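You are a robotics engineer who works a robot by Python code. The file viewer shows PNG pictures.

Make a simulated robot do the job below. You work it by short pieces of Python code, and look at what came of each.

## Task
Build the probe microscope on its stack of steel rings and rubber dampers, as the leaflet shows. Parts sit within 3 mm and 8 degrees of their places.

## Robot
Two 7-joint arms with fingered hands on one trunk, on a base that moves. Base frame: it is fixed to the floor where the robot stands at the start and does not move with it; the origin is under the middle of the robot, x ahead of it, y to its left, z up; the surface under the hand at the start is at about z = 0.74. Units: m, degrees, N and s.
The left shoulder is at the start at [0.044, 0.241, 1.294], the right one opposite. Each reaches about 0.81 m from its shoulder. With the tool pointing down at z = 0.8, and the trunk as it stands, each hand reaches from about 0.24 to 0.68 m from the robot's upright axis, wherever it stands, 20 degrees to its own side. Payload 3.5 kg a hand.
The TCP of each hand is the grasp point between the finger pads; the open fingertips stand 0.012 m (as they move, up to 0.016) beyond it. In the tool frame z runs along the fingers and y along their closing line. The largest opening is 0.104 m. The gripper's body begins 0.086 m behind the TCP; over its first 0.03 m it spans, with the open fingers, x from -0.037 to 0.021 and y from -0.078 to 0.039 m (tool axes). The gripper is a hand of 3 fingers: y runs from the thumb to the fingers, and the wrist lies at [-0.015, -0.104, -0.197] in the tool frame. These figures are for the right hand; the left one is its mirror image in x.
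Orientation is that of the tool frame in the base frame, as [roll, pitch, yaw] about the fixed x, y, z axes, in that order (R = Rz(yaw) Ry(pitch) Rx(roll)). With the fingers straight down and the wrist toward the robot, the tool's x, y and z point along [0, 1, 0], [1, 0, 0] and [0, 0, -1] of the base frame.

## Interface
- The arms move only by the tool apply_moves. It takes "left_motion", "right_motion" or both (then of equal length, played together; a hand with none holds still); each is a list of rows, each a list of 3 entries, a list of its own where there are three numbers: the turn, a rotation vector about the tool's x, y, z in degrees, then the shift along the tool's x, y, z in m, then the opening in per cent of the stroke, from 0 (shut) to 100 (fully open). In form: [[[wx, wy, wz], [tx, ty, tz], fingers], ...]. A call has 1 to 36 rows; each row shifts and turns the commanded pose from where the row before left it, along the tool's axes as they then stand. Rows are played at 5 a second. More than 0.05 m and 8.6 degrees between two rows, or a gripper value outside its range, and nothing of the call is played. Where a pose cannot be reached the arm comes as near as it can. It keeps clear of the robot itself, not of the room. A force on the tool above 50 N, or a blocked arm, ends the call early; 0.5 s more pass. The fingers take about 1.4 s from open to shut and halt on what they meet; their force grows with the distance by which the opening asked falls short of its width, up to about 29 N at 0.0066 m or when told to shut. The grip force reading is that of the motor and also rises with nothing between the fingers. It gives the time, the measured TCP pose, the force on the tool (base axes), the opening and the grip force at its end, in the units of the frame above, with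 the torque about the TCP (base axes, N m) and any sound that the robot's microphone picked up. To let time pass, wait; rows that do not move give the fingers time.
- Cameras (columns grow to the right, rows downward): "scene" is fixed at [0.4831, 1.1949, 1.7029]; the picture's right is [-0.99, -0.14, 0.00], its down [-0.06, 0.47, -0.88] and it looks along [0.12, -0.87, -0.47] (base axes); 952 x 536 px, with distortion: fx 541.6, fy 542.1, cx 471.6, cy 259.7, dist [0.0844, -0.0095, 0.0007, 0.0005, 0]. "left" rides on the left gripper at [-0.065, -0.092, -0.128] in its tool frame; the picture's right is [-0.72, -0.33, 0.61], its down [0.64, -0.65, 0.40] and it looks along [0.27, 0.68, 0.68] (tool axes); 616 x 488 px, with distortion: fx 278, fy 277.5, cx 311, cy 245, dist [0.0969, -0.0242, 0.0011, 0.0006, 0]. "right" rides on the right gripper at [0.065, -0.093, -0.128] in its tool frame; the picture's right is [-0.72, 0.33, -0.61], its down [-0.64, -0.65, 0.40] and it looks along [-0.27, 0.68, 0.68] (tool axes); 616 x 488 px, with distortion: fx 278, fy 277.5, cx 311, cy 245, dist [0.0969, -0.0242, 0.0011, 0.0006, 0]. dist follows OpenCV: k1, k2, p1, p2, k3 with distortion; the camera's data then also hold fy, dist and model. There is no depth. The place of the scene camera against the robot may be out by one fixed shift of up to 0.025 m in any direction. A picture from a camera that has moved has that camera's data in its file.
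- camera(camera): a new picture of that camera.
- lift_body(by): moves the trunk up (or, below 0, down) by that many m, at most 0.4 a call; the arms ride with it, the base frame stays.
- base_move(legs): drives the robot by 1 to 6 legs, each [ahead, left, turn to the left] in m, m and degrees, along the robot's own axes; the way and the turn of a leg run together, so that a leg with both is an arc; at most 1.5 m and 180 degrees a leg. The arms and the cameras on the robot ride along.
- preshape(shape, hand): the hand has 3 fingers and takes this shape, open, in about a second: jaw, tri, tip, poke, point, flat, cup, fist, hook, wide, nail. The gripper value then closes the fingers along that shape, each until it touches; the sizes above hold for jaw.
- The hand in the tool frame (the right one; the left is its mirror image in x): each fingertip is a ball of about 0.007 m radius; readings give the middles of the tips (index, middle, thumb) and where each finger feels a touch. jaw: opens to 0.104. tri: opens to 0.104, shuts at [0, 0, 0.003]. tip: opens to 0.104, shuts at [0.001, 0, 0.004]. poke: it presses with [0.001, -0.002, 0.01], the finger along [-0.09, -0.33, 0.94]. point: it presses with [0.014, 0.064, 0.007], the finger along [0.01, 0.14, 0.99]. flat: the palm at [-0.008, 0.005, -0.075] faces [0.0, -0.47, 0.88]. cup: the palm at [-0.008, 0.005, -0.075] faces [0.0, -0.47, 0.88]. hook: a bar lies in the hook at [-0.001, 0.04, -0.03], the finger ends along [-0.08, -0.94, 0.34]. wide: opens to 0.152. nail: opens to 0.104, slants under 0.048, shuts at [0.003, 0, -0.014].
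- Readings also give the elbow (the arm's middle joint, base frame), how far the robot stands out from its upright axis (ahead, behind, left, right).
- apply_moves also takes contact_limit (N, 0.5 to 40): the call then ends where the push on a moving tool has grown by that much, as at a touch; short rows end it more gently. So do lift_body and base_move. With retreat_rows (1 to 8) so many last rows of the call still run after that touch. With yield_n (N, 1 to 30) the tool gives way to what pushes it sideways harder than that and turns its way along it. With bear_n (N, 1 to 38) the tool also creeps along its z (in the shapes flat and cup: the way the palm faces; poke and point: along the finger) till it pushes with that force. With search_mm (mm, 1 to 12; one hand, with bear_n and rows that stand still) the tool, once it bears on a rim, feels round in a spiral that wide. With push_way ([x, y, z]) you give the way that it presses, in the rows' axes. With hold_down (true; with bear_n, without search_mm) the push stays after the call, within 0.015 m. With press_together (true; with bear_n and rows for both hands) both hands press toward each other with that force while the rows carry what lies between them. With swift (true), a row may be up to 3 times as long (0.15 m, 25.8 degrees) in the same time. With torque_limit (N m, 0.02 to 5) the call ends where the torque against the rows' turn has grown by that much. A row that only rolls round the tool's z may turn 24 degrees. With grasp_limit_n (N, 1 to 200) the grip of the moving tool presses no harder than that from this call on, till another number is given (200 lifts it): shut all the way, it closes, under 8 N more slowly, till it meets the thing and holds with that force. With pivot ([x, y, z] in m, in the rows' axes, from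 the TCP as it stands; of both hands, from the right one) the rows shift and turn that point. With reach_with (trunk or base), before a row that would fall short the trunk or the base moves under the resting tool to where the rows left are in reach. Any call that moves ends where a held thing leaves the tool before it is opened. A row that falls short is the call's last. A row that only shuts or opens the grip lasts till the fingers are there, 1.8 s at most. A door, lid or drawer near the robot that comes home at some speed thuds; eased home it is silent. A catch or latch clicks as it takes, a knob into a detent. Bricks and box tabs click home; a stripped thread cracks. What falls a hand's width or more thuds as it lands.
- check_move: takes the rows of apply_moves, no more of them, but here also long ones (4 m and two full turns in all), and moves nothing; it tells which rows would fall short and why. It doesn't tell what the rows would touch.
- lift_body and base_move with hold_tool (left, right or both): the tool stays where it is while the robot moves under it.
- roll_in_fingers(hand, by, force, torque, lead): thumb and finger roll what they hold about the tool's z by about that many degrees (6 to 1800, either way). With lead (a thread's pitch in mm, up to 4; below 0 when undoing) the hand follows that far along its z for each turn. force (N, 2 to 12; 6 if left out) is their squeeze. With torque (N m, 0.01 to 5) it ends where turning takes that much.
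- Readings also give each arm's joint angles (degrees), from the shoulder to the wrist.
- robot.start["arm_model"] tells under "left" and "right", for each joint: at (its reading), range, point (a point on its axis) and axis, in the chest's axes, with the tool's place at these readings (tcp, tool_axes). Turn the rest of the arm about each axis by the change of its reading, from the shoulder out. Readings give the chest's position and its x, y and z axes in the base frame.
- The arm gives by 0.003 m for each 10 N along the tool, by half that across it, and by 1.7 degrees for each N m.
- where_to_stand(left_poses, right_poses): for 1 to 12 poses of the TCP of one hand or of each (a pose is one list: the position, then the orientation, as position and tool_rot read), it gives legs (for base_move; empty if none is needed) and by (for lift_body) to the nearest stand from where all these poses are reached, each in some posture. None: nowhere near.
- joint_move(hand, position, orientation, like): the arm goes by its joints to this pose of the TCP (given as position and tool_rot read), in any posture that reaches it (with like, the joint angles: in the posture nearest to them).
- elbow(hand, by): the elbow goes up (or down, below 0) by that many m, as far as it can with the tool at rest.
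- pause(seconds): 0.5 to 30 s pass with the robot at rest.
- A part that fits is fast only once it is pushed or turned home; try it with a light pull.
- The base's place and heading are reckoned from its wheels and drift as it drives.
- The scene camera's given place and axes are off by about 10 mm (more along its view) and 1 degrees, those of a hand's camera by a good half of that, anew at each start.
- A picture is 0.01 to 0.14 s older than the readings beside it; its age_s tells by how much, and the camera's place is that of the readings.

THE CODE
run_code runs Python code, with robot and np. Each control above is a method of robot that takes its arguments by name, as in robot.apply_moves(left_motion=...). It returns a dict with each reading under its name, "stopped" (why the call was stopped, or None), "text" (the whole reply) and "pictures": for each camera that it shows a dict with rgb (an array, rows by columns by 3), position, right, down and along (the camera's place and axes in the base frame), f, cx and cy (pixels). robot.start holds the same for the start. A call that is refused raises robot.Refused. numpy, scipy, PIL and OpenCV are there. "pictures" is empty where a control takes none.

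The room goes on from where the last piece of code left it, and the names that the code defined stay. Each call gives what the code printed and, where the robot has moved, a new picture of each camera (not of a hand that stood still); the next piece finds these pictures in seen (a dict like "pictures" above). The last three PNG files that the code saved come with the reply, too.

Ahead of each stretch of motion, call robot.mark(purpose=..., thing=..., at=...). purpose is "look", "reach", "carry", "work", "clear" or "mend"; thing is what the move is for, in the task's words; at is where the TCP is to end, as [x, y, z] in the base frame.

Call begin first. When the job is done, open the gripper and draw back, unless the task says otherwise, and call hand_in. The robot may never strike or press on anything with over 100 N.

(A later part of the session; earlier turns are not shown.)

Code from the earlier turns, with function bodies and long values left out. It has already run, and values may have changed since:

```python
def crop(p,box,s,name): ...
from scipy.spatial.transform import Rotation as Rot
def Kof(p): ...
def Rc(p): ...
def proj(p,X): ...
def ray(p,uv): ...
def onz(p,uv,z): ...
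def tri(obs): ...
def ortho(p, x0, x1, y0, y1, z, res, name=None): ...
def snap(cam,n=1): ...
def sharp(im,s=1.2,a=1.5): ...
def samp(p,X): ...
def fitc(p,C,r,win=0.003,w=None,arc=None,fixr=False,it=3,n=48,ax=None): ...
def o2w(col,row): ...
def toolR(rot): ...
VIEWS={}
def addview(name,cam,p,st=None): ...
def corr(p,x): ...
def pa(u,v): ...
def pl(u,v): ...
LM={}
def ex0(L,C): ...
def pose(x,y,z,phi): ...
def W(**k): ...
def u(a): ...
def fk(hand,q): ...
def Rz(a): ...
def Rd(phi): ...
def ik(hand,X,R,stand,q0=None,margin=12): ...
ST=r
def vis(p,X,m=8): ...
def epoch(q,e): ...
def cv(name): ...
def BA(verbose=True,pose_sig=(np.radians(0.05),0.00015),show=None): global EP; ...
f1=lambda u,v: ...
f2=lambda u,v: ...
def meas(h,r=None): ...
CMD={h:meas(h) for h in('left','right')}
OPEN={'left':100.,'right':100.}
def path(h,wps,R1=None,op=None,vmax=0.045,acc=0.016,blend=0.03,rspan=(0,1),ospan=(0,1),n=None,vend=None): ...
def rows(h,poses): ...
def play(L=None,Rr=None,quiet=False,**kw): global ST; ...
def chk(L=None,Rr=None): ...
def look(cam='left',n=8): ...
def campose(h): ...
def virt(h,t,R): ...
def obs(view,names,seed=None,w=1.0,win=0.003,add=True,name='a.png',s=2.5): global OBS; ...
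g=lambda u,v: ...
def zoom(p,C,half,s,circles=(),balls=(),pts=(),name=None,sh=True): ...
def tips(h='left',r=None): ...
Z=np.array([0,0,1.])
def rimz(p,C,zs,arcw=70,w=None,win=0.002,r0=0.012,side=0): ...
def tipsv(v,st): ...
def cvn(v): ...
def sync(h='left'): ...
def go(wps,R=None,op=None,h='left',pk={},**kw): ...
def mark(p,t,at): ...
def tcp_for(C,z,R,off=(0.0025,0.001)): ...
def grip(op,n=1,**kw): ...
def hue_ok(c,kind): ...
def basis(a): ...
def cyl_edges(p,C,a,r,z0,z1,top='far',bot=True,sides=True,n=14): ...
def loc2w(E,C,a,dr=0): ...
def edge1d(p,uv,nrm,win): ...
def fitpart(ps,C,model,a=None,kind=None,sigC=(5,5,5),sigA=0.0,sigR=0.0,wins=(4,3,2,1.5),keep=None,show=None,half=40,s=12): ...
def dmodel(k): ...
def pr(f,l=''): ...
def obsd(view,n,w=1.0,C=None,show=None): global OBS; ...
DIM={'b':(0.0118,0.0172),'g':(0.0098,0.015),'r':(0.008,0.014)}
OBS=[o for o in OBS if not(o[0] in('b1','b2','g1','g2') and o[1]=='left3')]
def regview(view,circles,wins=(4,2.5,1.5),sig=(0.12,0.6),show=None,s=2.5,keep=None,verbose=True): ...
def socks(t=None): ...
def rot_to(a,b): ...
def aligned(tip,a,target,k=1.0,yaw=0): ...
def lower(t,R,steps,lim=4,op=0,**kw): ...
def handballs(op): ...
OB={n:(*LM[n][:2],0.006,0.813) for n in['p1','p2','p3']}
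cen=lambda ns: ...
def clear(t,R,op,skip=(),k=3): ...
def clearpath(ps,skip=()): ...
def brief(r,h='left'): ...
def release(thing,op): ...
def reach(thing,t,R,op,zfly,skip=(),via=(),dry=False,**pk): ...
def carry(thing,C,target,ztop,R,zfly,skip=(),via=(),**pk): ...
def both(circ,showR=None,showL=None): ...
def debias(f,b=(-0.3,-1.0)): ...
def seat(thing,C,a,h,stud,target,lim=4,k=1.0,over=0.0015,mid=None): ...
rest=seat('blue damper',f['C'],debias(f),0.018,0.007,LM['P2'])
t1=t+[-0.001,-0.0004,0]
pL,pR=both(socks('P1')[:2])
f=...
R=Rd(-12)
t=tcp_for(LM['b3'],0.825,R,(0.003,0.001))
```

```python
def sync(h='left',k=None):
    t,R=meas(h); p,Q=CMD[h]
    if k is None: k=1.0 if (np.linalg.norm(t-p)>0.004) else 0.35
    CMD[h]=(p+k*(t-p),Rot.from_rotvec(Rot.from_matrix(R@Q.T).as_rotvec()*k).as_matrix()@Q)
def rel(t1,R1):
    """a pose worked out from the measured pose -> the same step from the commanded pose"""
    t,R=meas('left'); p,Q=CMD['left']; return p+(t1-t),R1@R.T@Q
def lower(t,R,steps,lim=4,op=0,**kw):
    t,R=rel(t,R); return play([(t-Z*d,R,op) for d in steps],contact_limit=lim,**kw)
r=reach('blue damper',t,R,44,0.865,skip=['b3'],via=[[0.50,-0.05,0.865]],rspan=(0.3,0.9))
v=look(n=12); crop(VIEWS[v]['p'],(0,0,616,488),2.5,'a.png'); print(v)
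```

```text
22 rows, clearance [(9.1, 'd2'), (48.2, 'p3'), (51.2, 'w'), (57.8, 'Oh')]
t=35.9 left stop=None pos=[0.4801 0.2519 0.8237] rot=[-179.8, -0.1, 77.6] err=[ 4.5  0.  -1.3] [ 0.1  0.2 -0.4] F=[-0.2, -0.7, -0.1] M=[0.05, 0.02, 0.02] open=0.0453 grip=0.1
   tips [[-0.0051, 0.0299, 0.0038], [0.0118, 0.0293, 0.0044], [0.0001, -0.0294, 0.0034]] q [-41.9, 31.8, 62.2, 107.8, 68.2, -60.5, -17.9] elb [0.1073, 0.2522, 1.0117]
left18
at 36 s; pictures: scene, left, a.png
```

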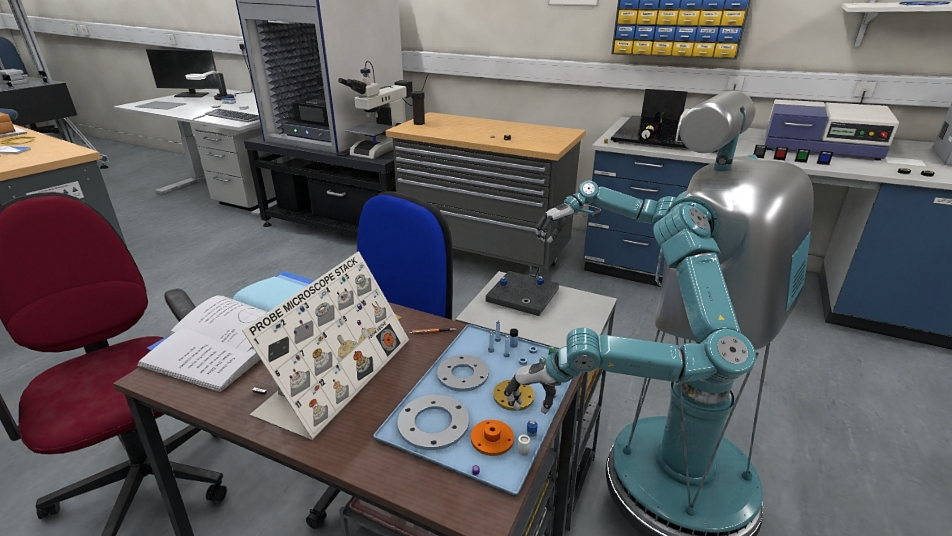

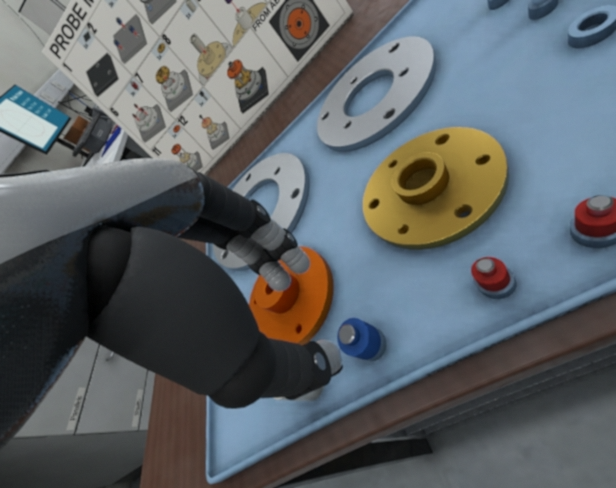

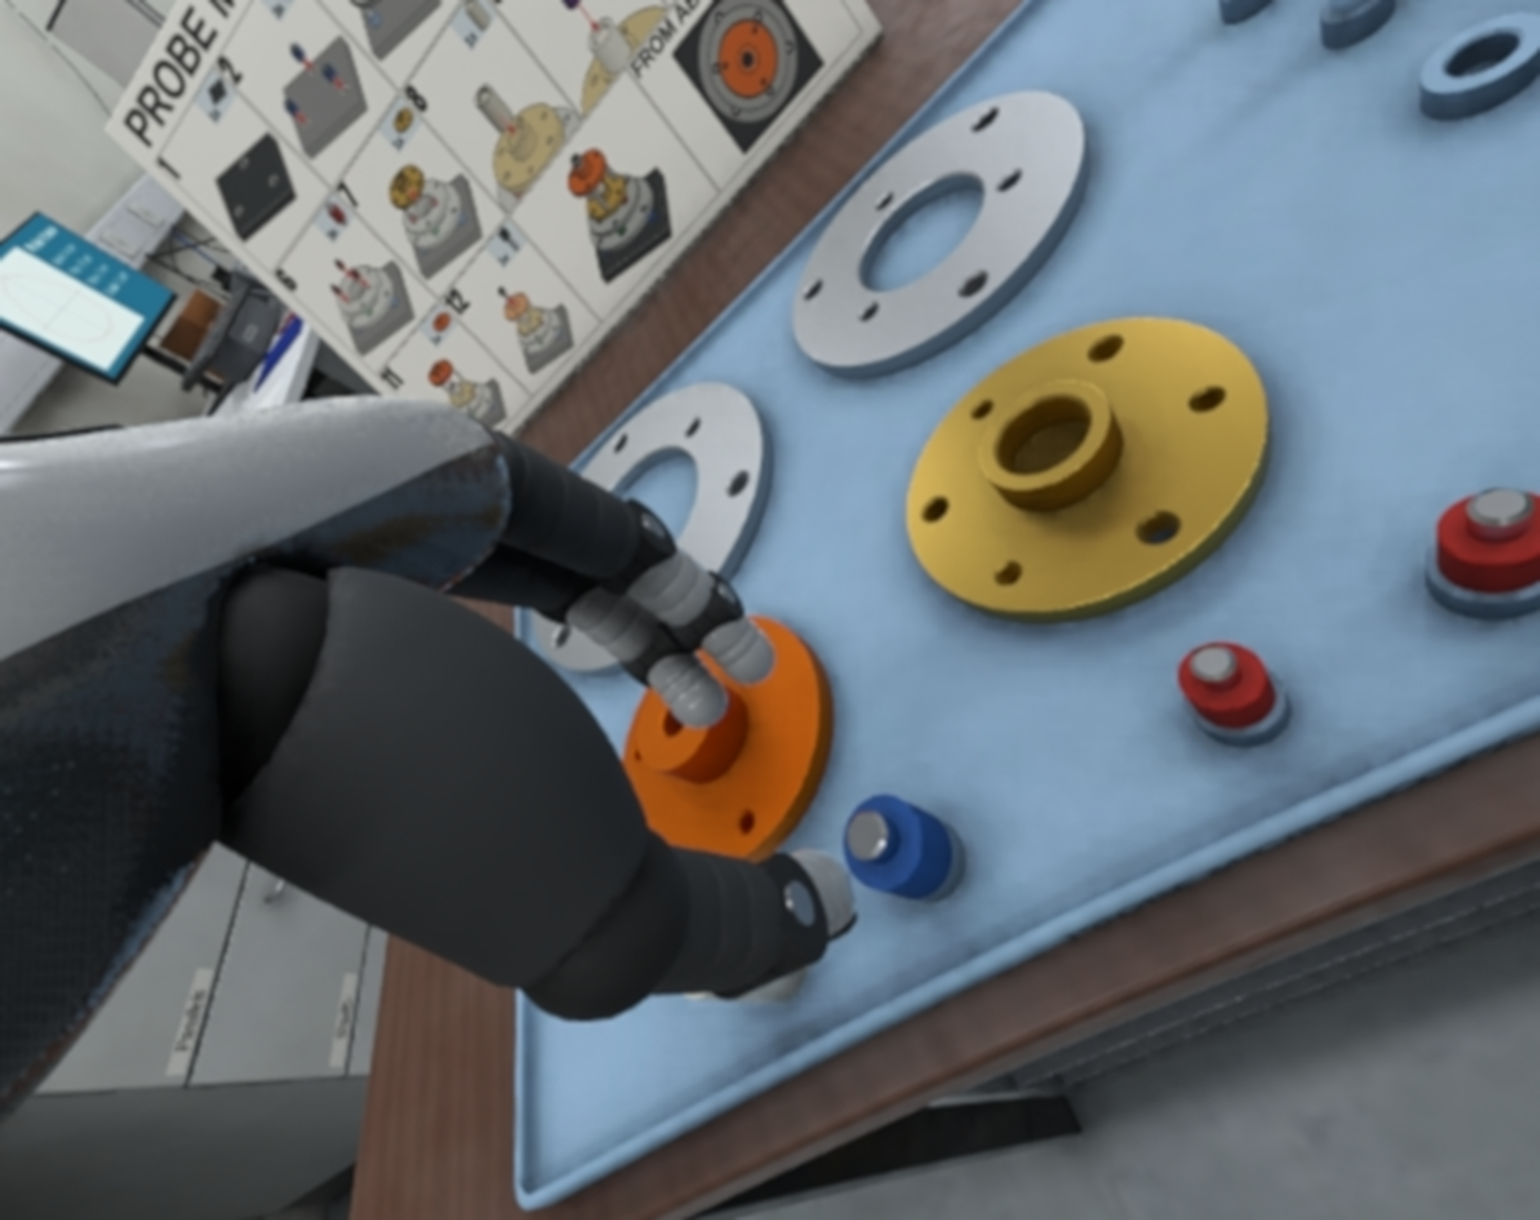

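```python
PK=np.diag([0.002]*3+[np.radians(0.3)]*3)**2; SP,SR=0.0007,np.radians(0.2)
def skew(v): return np.array([[0,-v[2],v[1]],[v[2],0,-v[0]],[-v[1],v[0],0]])
def kupd():
    global PK
    t,R=meas('left'); p,Q=CMD['left']; y=np.r_[t-p,Rot.from_matrix(R@Q.T).as_rotvec()]
    K=PK@np.linalg.inv(PK+np.diag([SP]*3+[SR]*3)**2); d=K@y; PK=(np.eye(6)-K)@PK
    CMD['left']=(p+d[:3],Rot.from_rotvec(d[3:]).as_matrix()@Q)
def play(L=None,Rr=None,quiet=False,**kw):
    global ST,PK
    a={}
    if L: a['left_motion']=rows('left',L)
    if Rr: a['right_motion']=rows('right',Rr)
    r=robot.apply_moves(**a,**kw); ST=r
    if Rr: CMD['right']=Rr[-1][:2]; OPEN['right']=Rr[-1][2]; brief(r,'right')
    if L:
        p0=CMD['left'][0]; CMD['left']=(L[-1][0],L[-1][1]); OPEN['left']=L[-1][2]
        if not quiet or r['stopped']: brief(r,'left')
        F=np.eye(6); F[:3,3:]=-skew(L[-1][0]-p0); PK=F@PK@F.T+np.diag([0.00015]*3+[np.radians(0.02)]*3)**2
        if r['stopped'] or 'bear_n' in kw or 'yield_n' in kw:
            d=meas('left')[0]-CMD['left'][0]; PK[:3,:3]+=np.outer(d,d)*4+np.eye(3)*0.0005**2
            e=Rot.from_matrix(meas('left')[1]@CMD['left'][1].T).as_rotvec()
            if np.linalg.norm(e)>np.radians(0.7): PK[3:,3:]+=np.outer(e,e)*4
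        kupd()
    return r
def sync(h='left',k=None): pass
CMD['left']=meas('left'); CMD['left']=(CMD['left'][0],Rz(-0.39)@Rd(-12)); PK=np.diag([0.0007]*3+[np.radians(0.15),np.radians(0.15),np.radians(0.08)])**2
LM['O3']=onz(cv('scene'),[o for o in OBS if o[0]=='O3'][0][2],0.7546)[0]; LM['Bo1']=onz(cv('scene'),[o for o in OBS if o[0]=='Bo1'][0][2],0.7546)[0]
obs(v,['So1','So2','So3','Si1','Si2','Si3','Yo1','Yo2','Yo3','Yi1','Yi2','Yi3','Bo3','Bi2','Bo1','O3'],seed={'So1':g(813,289),'So2':g(985,119),'So3':g(973,284),'Si1':g(885,200),'Si2':g(869,312),'Si3':g(1009,181),'Yo1':g(935,509),'Yo2':g(1105,347),'Yo3':g(1158,527),'Yi1':g(982,409),'Yi2':g(1008,573),'Yi3':g(1207,398),'Bo3':g(739,482),'Bi2':g(693,427),'Bo1':g(621,442),'O3':g(747,822)},win=0.002,w=0.6)
obsd(v,'b3'); obsd(v,'r3'); obsd(v,'r2'); obsd('left','r3',w=.7); obsd('left','r2',w=.7); obsd('left','r1',w=.7); obsd('left','g3',w=.7); obsd('left11','r1',w=.7)
for n in['b3','r1','r2','r3','g3']: obsd('scene',n,w=0.6)
BA(pose_sig=(np.radians(0.2),0.0007),show=['P1','P2','P3','b3c','r1c','r2c','r3c','g3c','g1c','g2c','Bo1','Bo2','Bo3'])
```

```text
So1 left18 [0.713  0.1135 0.7546] d [-0.  1.] dia 11.08 mad 0.18 32
So2 left18 [0.6841 0.0189 0.7546] d [0.2 0.4] dia 11.93 mad 0.14 35
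So3 left18 [0.6155 0.0922 0.7546] d [-1.9  1.2] dia 9.63 mad 0.2 39
Si1 left18 [0.7104 0.0626 0.7546] d [-0.2  0.8] dia 9.9 mad 0.13 35
Si2 left18 [0.6621 0.1147 0.7546] d [-0.3  0.8] dia 9.43 mad 0.11 31
Si3 left18 [0.6413 0.0467 0.7546] d [-0.2  0.4] dia 9.95 mad 0.12 34
Yo1 left18 [0.554  0.1729 0.7541] d [-0.5  1. ] dia 9.71 mad 0.05 38
Yo2 left18 [0.5437 0.1022 0.7541] d [-1.1  0.3] dia 9.91 mad 0.1 42
Yo3 left18 [0.4877 0.1463 0.7541] d [-1.   0.3] dia 10.29 mad 0.03 40
Yi1 left18 [0.5682 0.1347 0.7541] d [-0.7  0.6] dia 7.61 mad 0.06 37
Yi2 left18 [0.5136 0.1778 0.7541] d [-0.7  0.8] dia 8.12 mad 0.04 39
Yi3 left18 [0.5036 0.1089 0.7541] d [-1.1  0.3] dia 8.14 mad 0.07 43
Bo3 left18 [0.6578 0.2098 0.7545] d [-1.   0.6] dia 10.93 mad 0.22 34
Bi2 left18 [0.7243 0.2034 0.7545] d [0.1 0.8] dia 10.68 mad 0.16 33
Bo1 left18 [0.7792 0.2372 0.7546] d [-0.8  1.4] dia 11.05 mad 0.23 38
O3 left18 [0.5258 0.2956 0.7546] d [-1.   1.1] dia 6.49 mad 0.11 45
b3 left18 [0.4748 0.2568 0.7734] tilt [-0. -0.] dr -0.06 n [45] mad 0.15 sd [0.17 0.1  0.3 ] [0. 0.]
r3 left18 [0.4452 0.1747 0.7691] tilt [-0.  0.] dr -0.2 n [46] mad 0.16 sd [0.12 0.07 0.3 ] [0. 0.]
r2 left18 [0.4301 0.1252 0.7691] tilt [0. 0.] dr -0.43 n [29] mad 0.18 sd [0.09 0.18 0.3 ] [0. 0.]
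r3 left [0.4476 0.1737 0.7691] tilt [-0. -0.] dr -0.35 n [36] mad 0.1 sd [0.17 0.2  0.3 ] [0. 0.]
r2 left [0.4322 0.1241 0.7691] tilt [-0. -0.] dr -0.22 n [36] mad 0.14 sd [0.16 0.17 0.3 ] [0. 0.]
r1 left [0.401  0.0244 0.7691] tilt [-0. -0.] dr -0.31 n [42] mad 0.16 sd [0.13 0.06 0.3 ] [0. 0.]
g3 left [0.4198 0.0727 0.7715] tilt [-0. -0.] dr -0.02 n [43] mad 0.15 sd [0.13 0.09 0.3 ] [0. 0.]
r1 left11 [0.4022 0.0256 0.769 ] tilt [0. 0.] dr -0.42 n [27] mad 0.16 sd [0.09 0.09 0.3 ] [0. 0.]
b3 scene [0.4771 0.2581 0.7735] tilt [-0.  0.] dr 0.03 n [44] mad 0.15 sd [0.15 0.4  0.3 ] [0. 0.]
r1 scene [0.4015 0.0302 0.7691] tilt [0. 0.] dr -0.05 n [20] mad 0.07 sd [0.19 0.81 0.3 ] [0. 0.]
r2 scene [0.432  0.1267 0.7691] tilt [0. 0.] dr -0.38 n [48] mad 0.13 sd [0.16 0.47 0.3 ] [0. 0.]
r3 scene [0.4476 0.1748 0.7691] tilt [-0.  0.] dr -0.62 n [49] mad 0.21 sd [0.15 0.46 0.3 ] [0. 0.]
g3 scene [0.4207 0.0767 0.7714] tilt [-0.  0.] dr -0.17 n [40] mad 0.15 sd [0.17 0.5  0.3 ] [0. 0.]
scene [0.04 0.79 0.3 ] [ 11.4   2.9 -15.2] sd [0.11 0.13 0.13] [3.8 4.  4.5]
left [-0.11 -0.02  0.49] [ 4.8 -1.9 13.8] sd [0.1  0.12 0.11] [1.6 1.5 1.8]
right [-0.02  0.21  0.39] [ 4.2 -0.6 -1.8] sd [0.16 0.16 0.14] [2.1 1.4 1.6]
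EP [-0.0009 -0.0016  0.0005] cost 60.87766508500615 170
left 39 med 0.1 bad [('k', 1.2)] [-0.05  0.05 -0.08][-0.2 -0.2 -0.2]
left1 11 med 0.22 bad [] [0.07 0.03 0.12][-0.3  0.5 -0.1]
left11 8 med 0.09 bad [('Si1', 1.3)] [-0.04  0.02  0.01][ 0.2 -0.6 -0. ]
left18 19 med 0.15 bad [] [ 0.02 -0.04 -0.05][ 0.2 -0.1  0.5]
left2 6 med 0.24 bad [] [ 0.04 -0.11  0.16][ 0.2  0.1 -0.2]
left3 12 med 0.1 bad [('p2', 1.1)] [-0.03 -0.04 -0.02][-0.5 -0.5 -0.2]
left5 9 med 0.11 bad [] [-0.05  0.09 -0.04][0.5 0.7 0.4]
right 18 med 0.12 bad [] [-0.08  0.05  0.  ][ 0.1 -0.1 -0.2]
right1 2 med 0.02 bad [] [ 0.05 -0.02 -0.02][-0.  0.  0.]
right2 1 med 0.01 bad [] [-0.06 -0.03 -0.07][ 0.1 -0.2 -0. ]
right4 4 med 0.07 bad [] [0.08 0.04 0.16][-0.1  0.2  0.2]
scene 38 med 0.18 bad [] 
scene1 3 med 0.06 bad [] 
P1 [ 0.5251 -0.2877  0.7666] [0.9 0.9 2.5]
P2 [ 0.4855 -0.4057  0.7666] [0.9 0.9 2.5]
P3 [ 0.6076 -0.3812  0.7666] [1.1 0.9 2.5]
b3c [0.4764 0.2558 0.7733] [1.1 1.2 2.5]
r1c [0.4007 0.0233 0.7694] [0.8 0.9 2.6]
r2c [0.4313 0.1234 0.7694] [0.9 1.  2.6]
r3c [0.4464 0.1731 0.7694] [1.  1.  2.6]
g3c [0.4198 0.072  0.7709] [0.9 1.  2.5]
g1c [0.4603 0.0132 0.7709] [0.9 1.  2.5]
g2c [ 0.4361 -0.0379  0.7709] [0.8 0.9 2.5]
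Bo1 [0.7802 0.2361 0.7559] [1.6 1.6 2.6]
Bo2 [0.6956 0.3277 0.7559] [1.5 1.6 2.6]
Bo3 [0.6587 0.2089 0.7559] [1.3 1.3 2.6]
at 36 s; pictures: a.png
```

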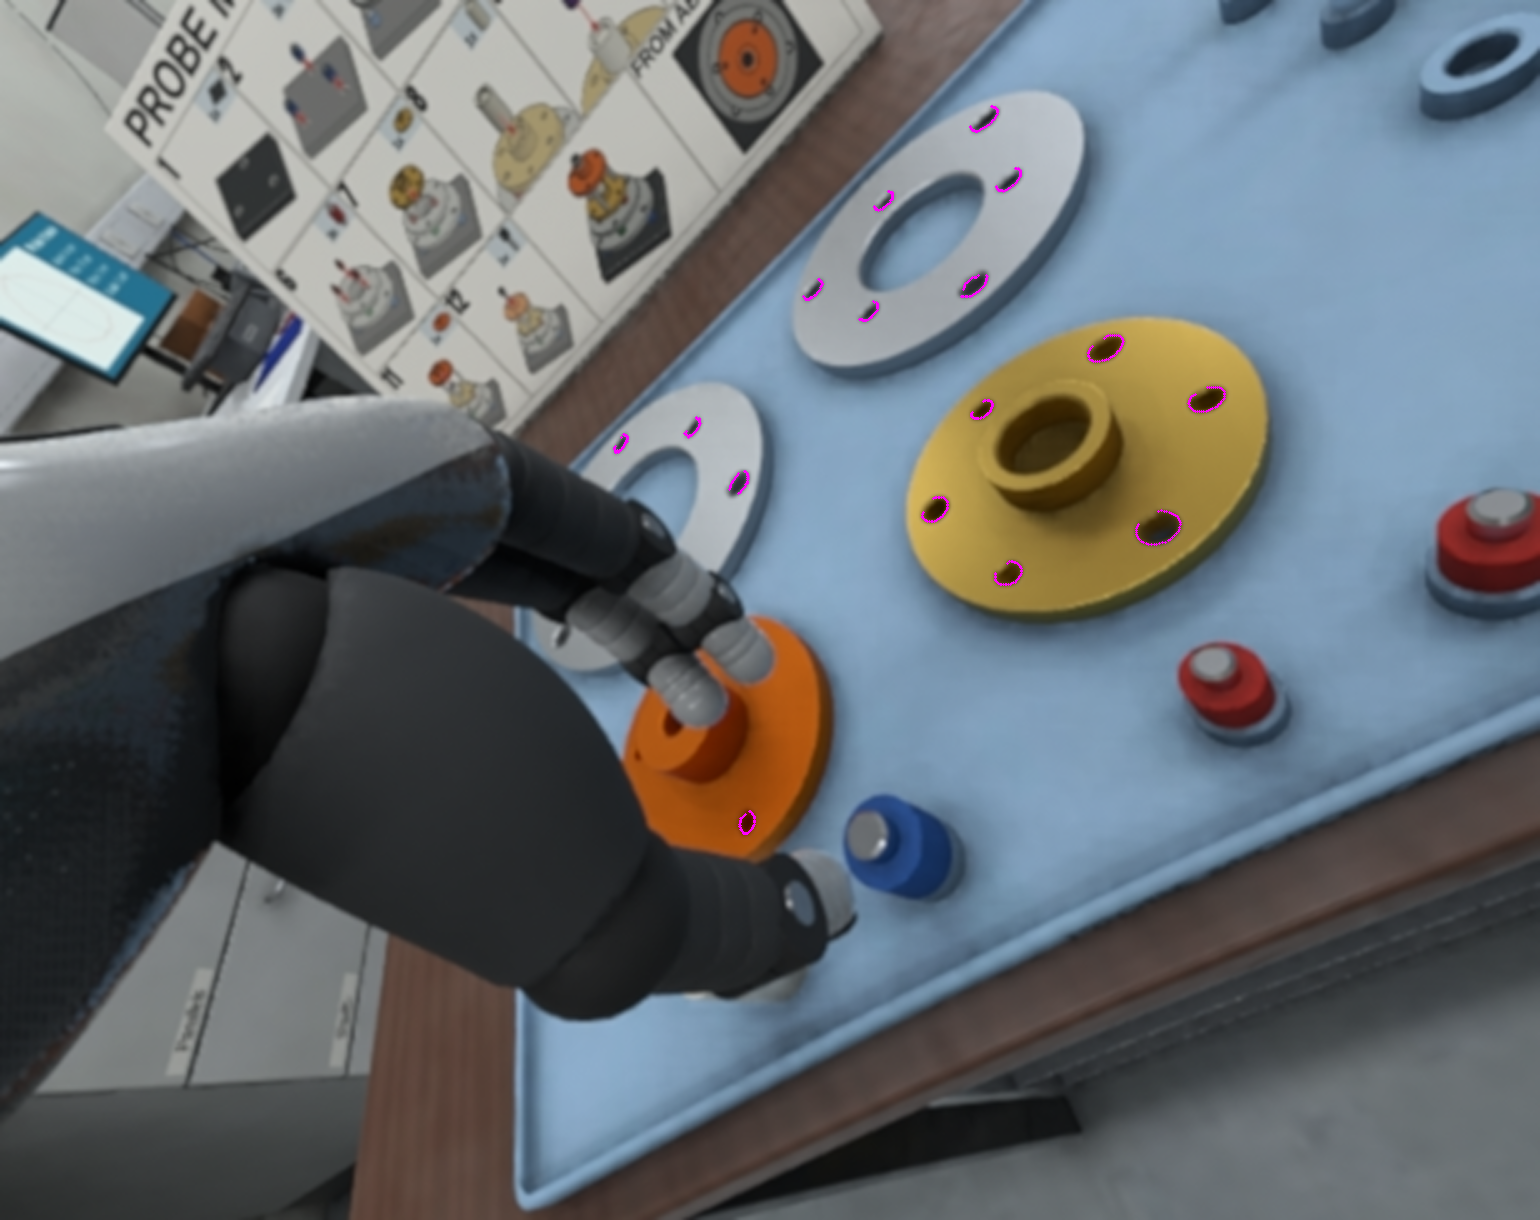

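```python
R=Rd(-12); C=LM['b3c']; t=tcp_for(C,C[2]-0.0055,R,(0.003,0.0005)); mark('reach','blue damper',t)
r=go([[t[0],t[1],0.795],t],R,42,pk=dict(vmax=0.03,acc=0.011))
v=look(); f=obsd(v,'b3'); tt,RR=meas('left'); loc=RR.T@(f['C']-tt); print('in tool',loc)
obs(v,['Yo1','Yo2','Yo3','Yi1','Yi2','Yi3'],win=0.002,w=0.6,name=None); obsd(v,'r3'); crop(VIEWS[v]['p'],(0,0,616,488),2.5,'b.png')
assert abs(loc[0]-0.003)<0.0025 and abs(loc[1])<0.003
r=grip(0,grasp_limit_n=12); OB.pop('b3')
Cg=carry('blue damper',f['C'],LM['P1'],LM['P1'][2]+0.018+0.013,Rd(-56),0.85,via=[[0.49,-0.05,0.85]],rspan=(0.1,0.7))
```

```text
t=37.4 left stop=None pos=[0.4748 0.2543 0.7692] rot=[-179.8, 0.0, 78.1] err=[-0.5  1.3  1.4] [0.  0.2 0.1] F=[-0.1, 0.0, 0.7] M=[-0.01, 0.0, 0.02] open=0.0448 grip=0.0
   tips [[-0.0051, 0.0294, 0.0034], [0.0118, 0.0293, 0.0044], [0.0001, -0.0294, 0.0034]] q [-38.4, 28.9, 55.4, 102.0, 65.6, -54.2, -22.7] elb [0.1032, 0.2343, 0.9882]
b3 left19 [0.4779 0.2564 0.7731] tilt [-0. -0.] dr -0.01 n [44] mad 0.12 sd [0.24 0.13 0.29] [0. 0.]
in tool [ 0.0027  0.0025 -0.0039]
Yo1 left19 [0.556  0.1725 0.7558] d [1.8 0.9] dia 9.85 mad 0.05 41
Yo2 left19 [0.546  0.1019 0.7558] d [1.7 0.7] dia 10.26 mad 0.06 40
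Yo3 left19 [0.4889 0.1463 0.7558] d [0.6 1.1] dia 8.37 mad 0.09 32
Yi1 left19 [0.5682 0.1347 0.7558] d [-0.4  1.1] dia 8.41 mad 0.14 25
Yi2 left19 [0.5157 0.1773 0.7558] d [1.8 0.8] dia 8.09 mad 0.04 46
Yi3 left19 [0.5058 0.1085 0.7558] d [1.6 0.7] dia 8.13 mad 0.07 48
r3 left19 [0.4477 0.1738 0.7693] tilt [-0.  0.] dr -0.19 n [44] mad 0.15 sd [0.18 0.09 0.3 ] [0. 0.]
t=39.1 left stop=None pos=[0.4753 0.254  0.7695] rot=[-179.8, 0.0, 78.0] err=[0.3 0.3 1. ] [ 0.   0.1 -0. ] F=[0.8, -0.8, 0.7] M=[0.01, -0.03, 0.0] open=0.0158 grip=8.6
   tips [[-0.006, 0.0109, 0.0032], [0.0109, 0.0125, 0.004], [0.0001, -0.0199, 0.0024]] q [-38.4, 29.0, 55.4, 102.0, 65.6, -54.2, -22.7] elb [0.1032, 0.2343, 0.9882]
   > left_mean force: [0.28, -0.26, 0.15]
   > left_touch: [[-0.0033, 0.0077, 0.0036], [0.009, 0.0084, 0.0038], [-0.0002, -0.0137, 0.0032]]
19 rows, clearance [(26.5, 'O'), (33.7, 'w'), (45.0, 'Oh'), (50.2, 'k')]
t=43.3 left stop=None pos=[ 0.5223 -0.2877  0.793 ] rot=[-180.0, -0.1, 34.3] err=[ 1.  -0.  -0.4] [ 0.1 -0.1  0.3] F=[0.3, -0.6, 0.2] M=[-0.01, 0.0, -0.01] open=0.0134 grip=12.1
   tips [[-0.0061, 0.0099, 0.0043], [0.0105, 0.0122, 0.0039], [-0.0003, -0.0187, 0.0027]] q [31.9, 28.0, -30.6, 102.3, 30.6, -70.3, 9.4] elb [0.3469, 0.0484, 0.9301]
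   > left_touch: [[-0.0043, 0.0067, 0.0051], [0.0086, 0.0082, 0.004], [-0.0004, -0.0137, 0.0029]]
at 43 s; pictures: scene, left, b.png
```

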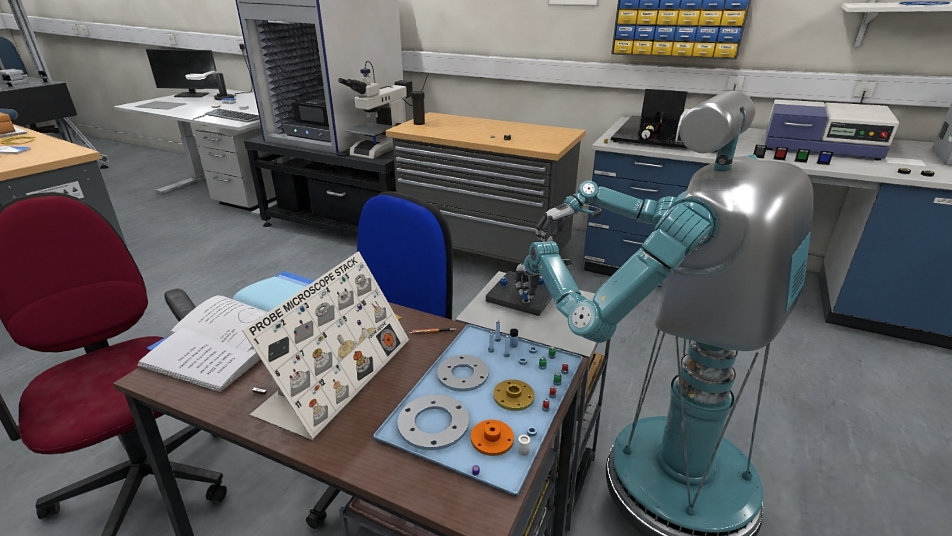

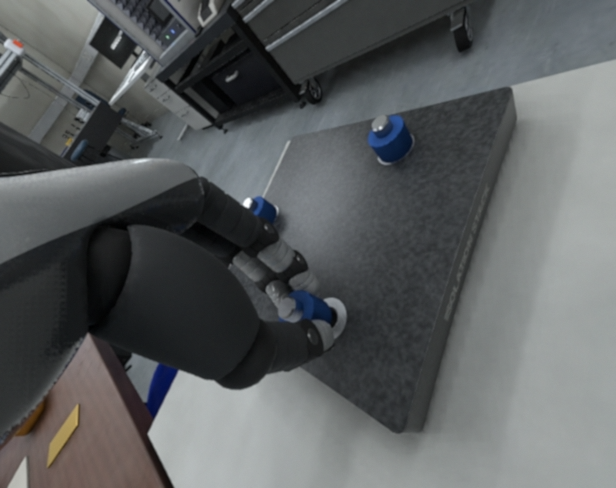

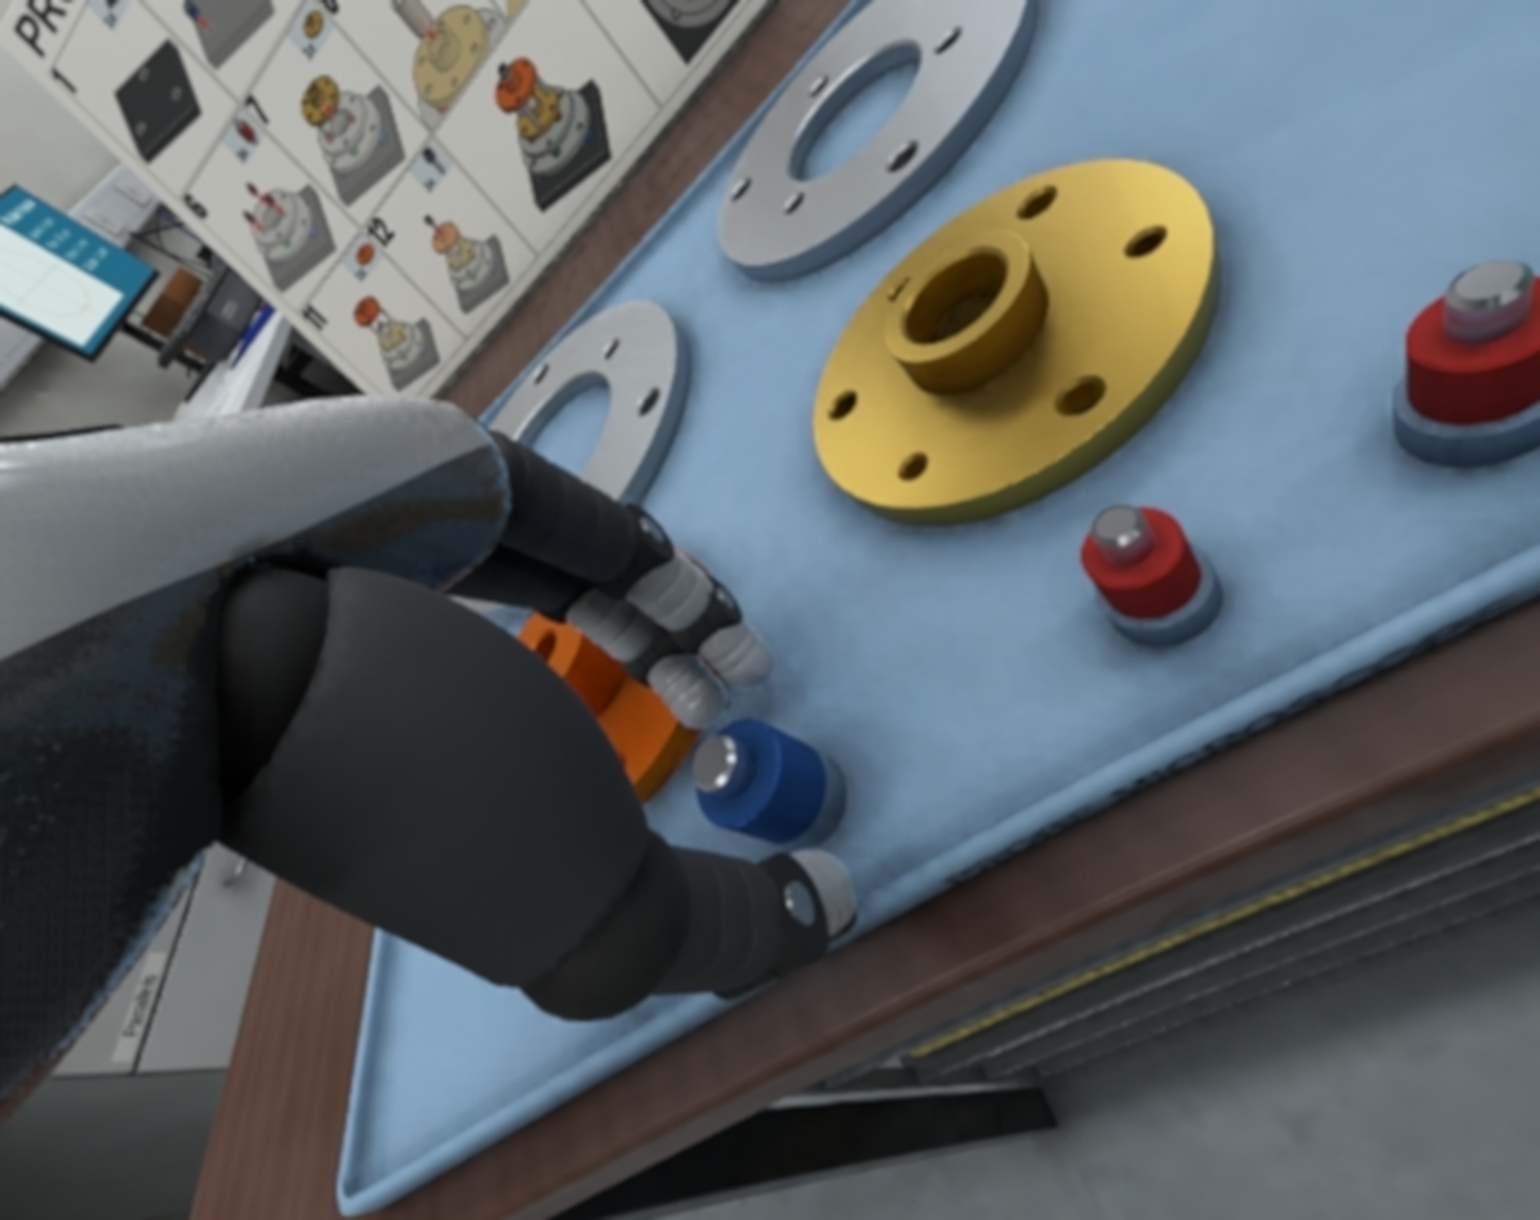

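```python
def dtop(n,k='b',h=0.018): return (LM[n]+h*Z,DIM[k][0],0,0.4)
pL,pR=both([socks('P1')[0],dtop('P2'),dtop('P3')],showR='b.png',showL='c.png')
f=fitpart([pL,pR],Cg,dmodel('b'),kind='b',sigA=4,sigC=(3,3,1),show='a.png',half=45,s=8); pr(f)
tip=f['C']-debias(f)*0.023; print('to socket',((LM['P1']-tip)*1e3).round(2))
```

```text
reg left20 [-0.01  0.03  0.18] [ 0.3 -0.3 -0.1] n [23, 26, 12] mad 0.13
reg right21 [ 0.12 -0.06  0.15] [0.4 0.5 0.3] n [17, 20, 16] mad 0.29
 [ 0.5258 -0.2851  0.796 ] tilt [-2.3 -1. ] dr -0.0 n [21, 23] mad 0.14 sd [0.09 0.08 0.11] [0.4 0.5]
to socket [-1.4  -2.59 -6.33]
at 43 s; pictures: c.png, b.png, a.png
```

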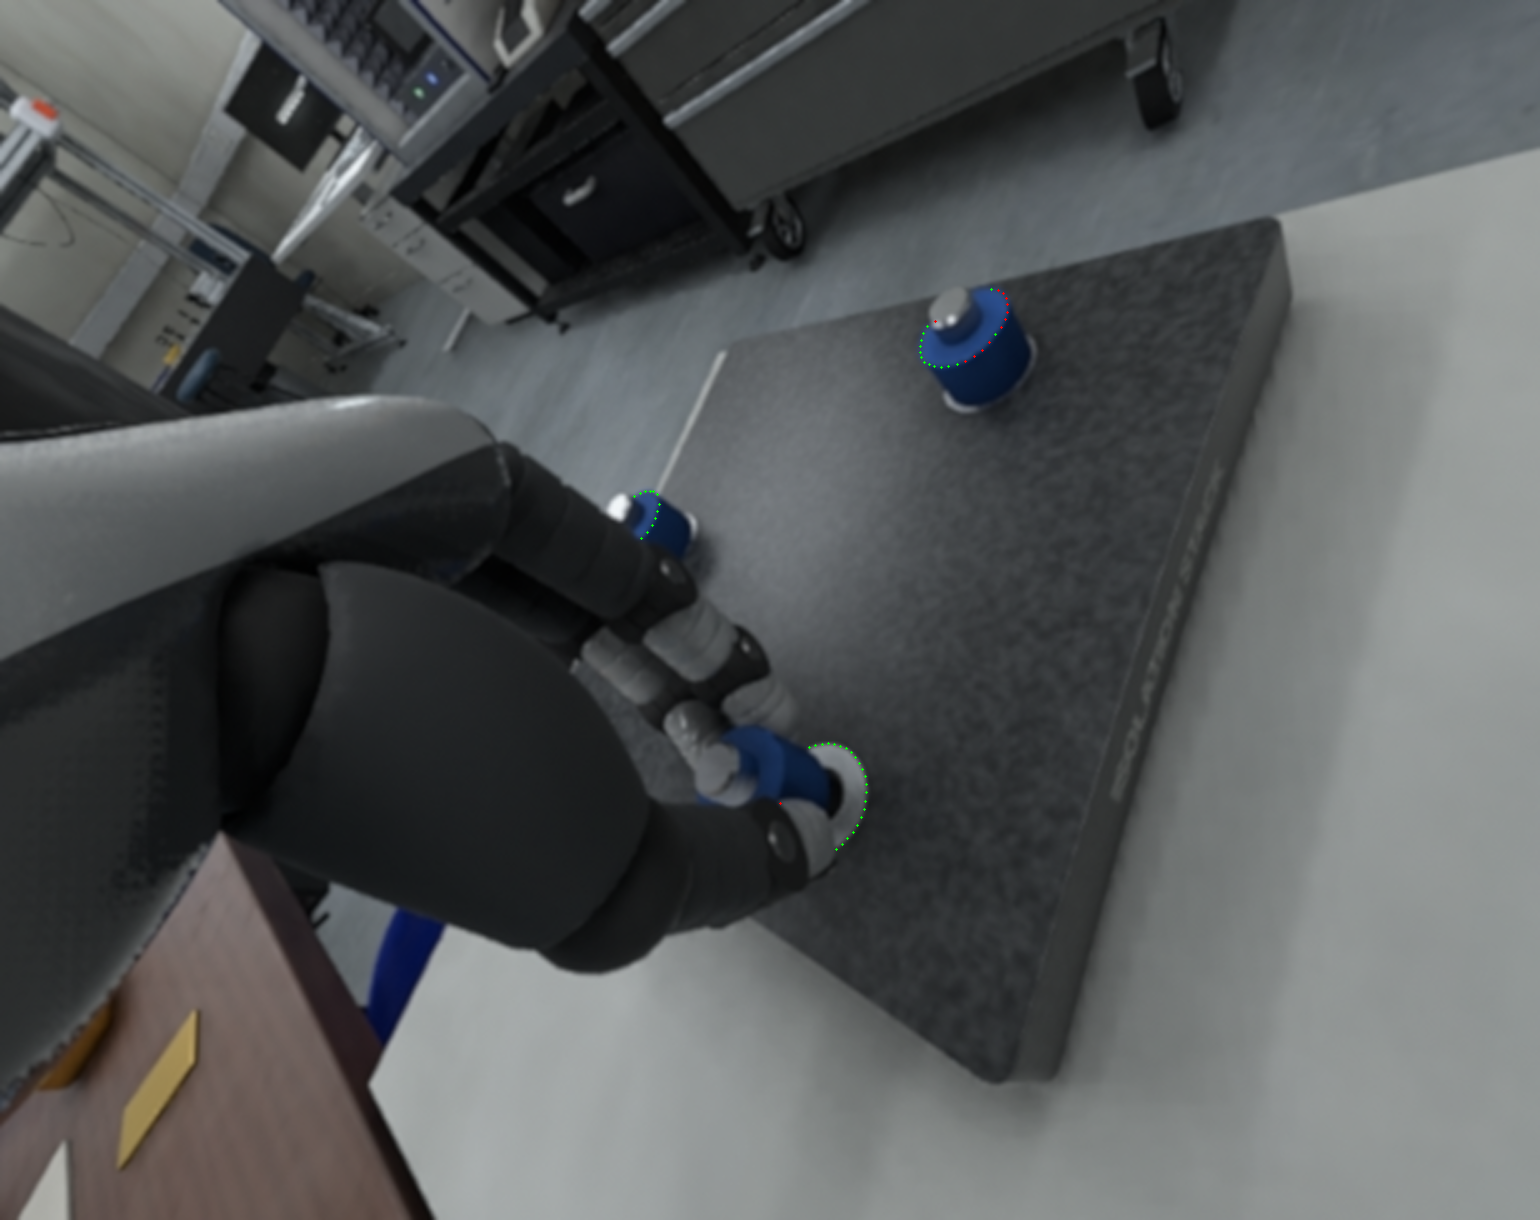

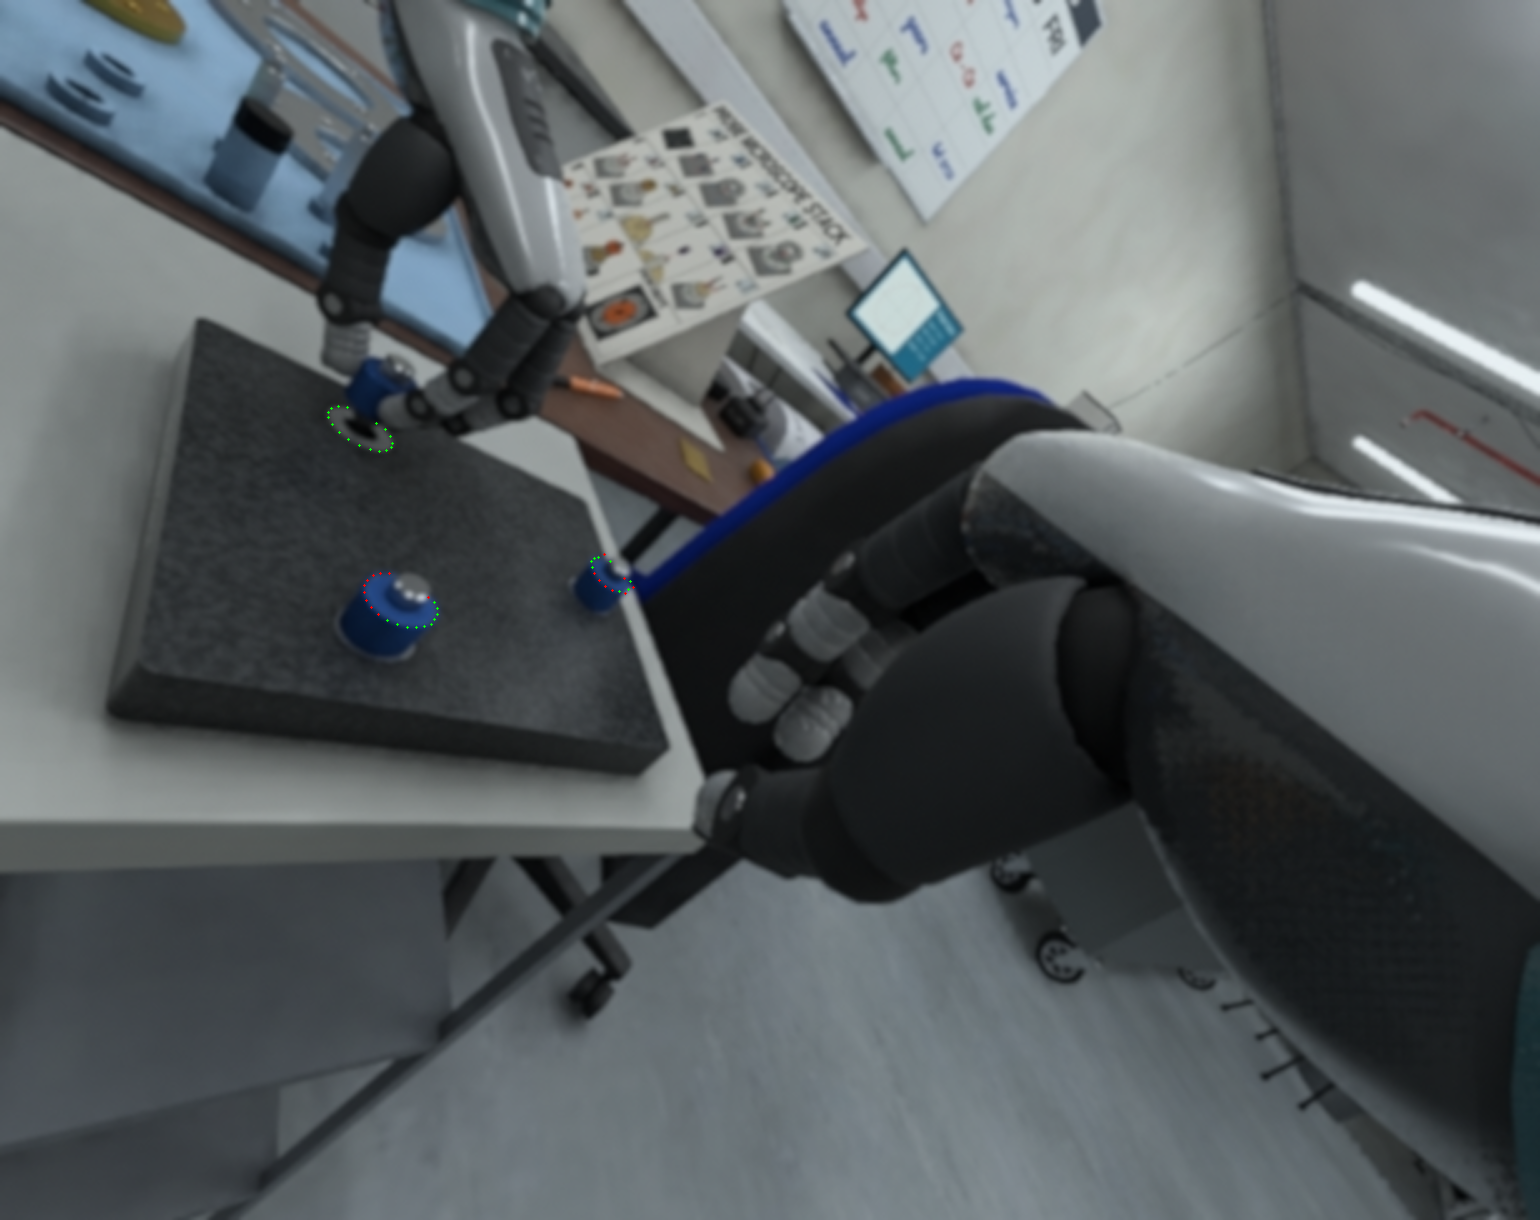

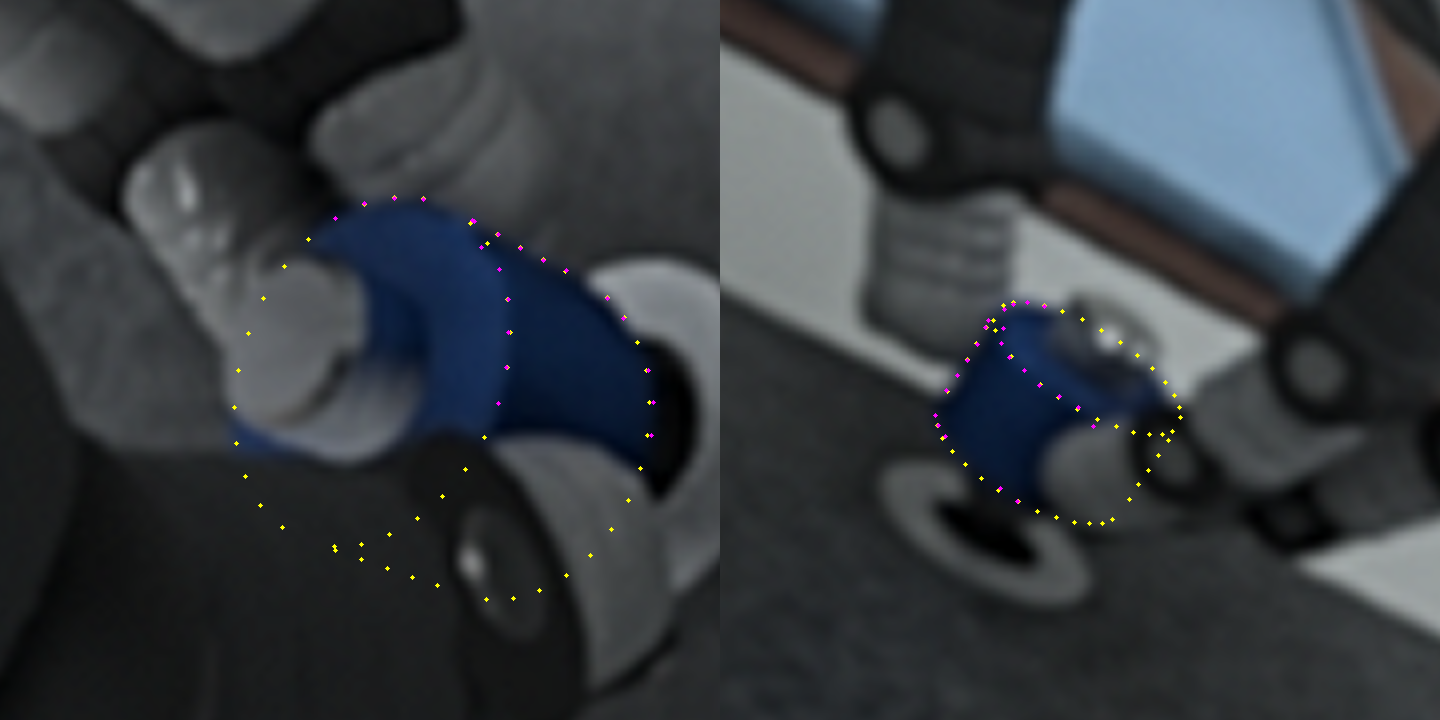

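```python
rest=seat('blue damper',f['C'],debias(f),0.018,0.0065,LM['P1'],lim=5)
pL,pR=both([socks('P1')[0],dtop('P2'),dtop('P3')])
f=fitpart([pL,pR],LM['P1']+(0.018+max(rest,0))*Z,dmodel('b'),kind='b',sigA=4,sigC=(3,3,1),show='a.png',half=45,s=8); pr(f); print((f['C']-LM['P1'])*1e3)
```

```text
t=44.9 left stop=None pos=[ 0.5213 -0.2902  0.7806] rot=[-179.0, 1.9, 34.2] err=[-0.   0.   0.2] [-0.2  0.2  0.1] F=[-0.4, -0.2, -0.2] M=[0.02, 0.0, -0.02] open=0.0134 grip=11.7
   tips [[-0.0061, 0.0099, 0.0043], [0.0112, 0.0127, 0.003], [0.0, -0.0193, 0.0029]] q [32.1, 27.2, -30.6, 99.3, 32.4, -69.1, 8.4] elb [0.3432, 0.0447, 0.93]
   > left_touch: [[-0.004, 0.0071, 0.0042], [0.0091, 0.0085, 0.004], [-0.0001, -0.0134, 0.0036]]
expected 11.3 went down 12.5
reg left22 [-0.1   0.05  0.14] [ 0.  -0.7 -0.4] n [8, 29, 15] mad 0.42
reg right23 [ 0.1  -0.09  0.1 ] [0.5 0.5 0.3] n [5, 21, 14] mad 0.23
 [ 0.5255 -0.2879  0.7845] tilt [-0.2 -1.2] dr -0.0 n [21, 28] mad 0.23 sd [0.1  0.09 0.14] [0.4 0.6]
[ 0.3422 -0.2349 17.8291]
at 45 s; pictures: scene, left, a.png
```

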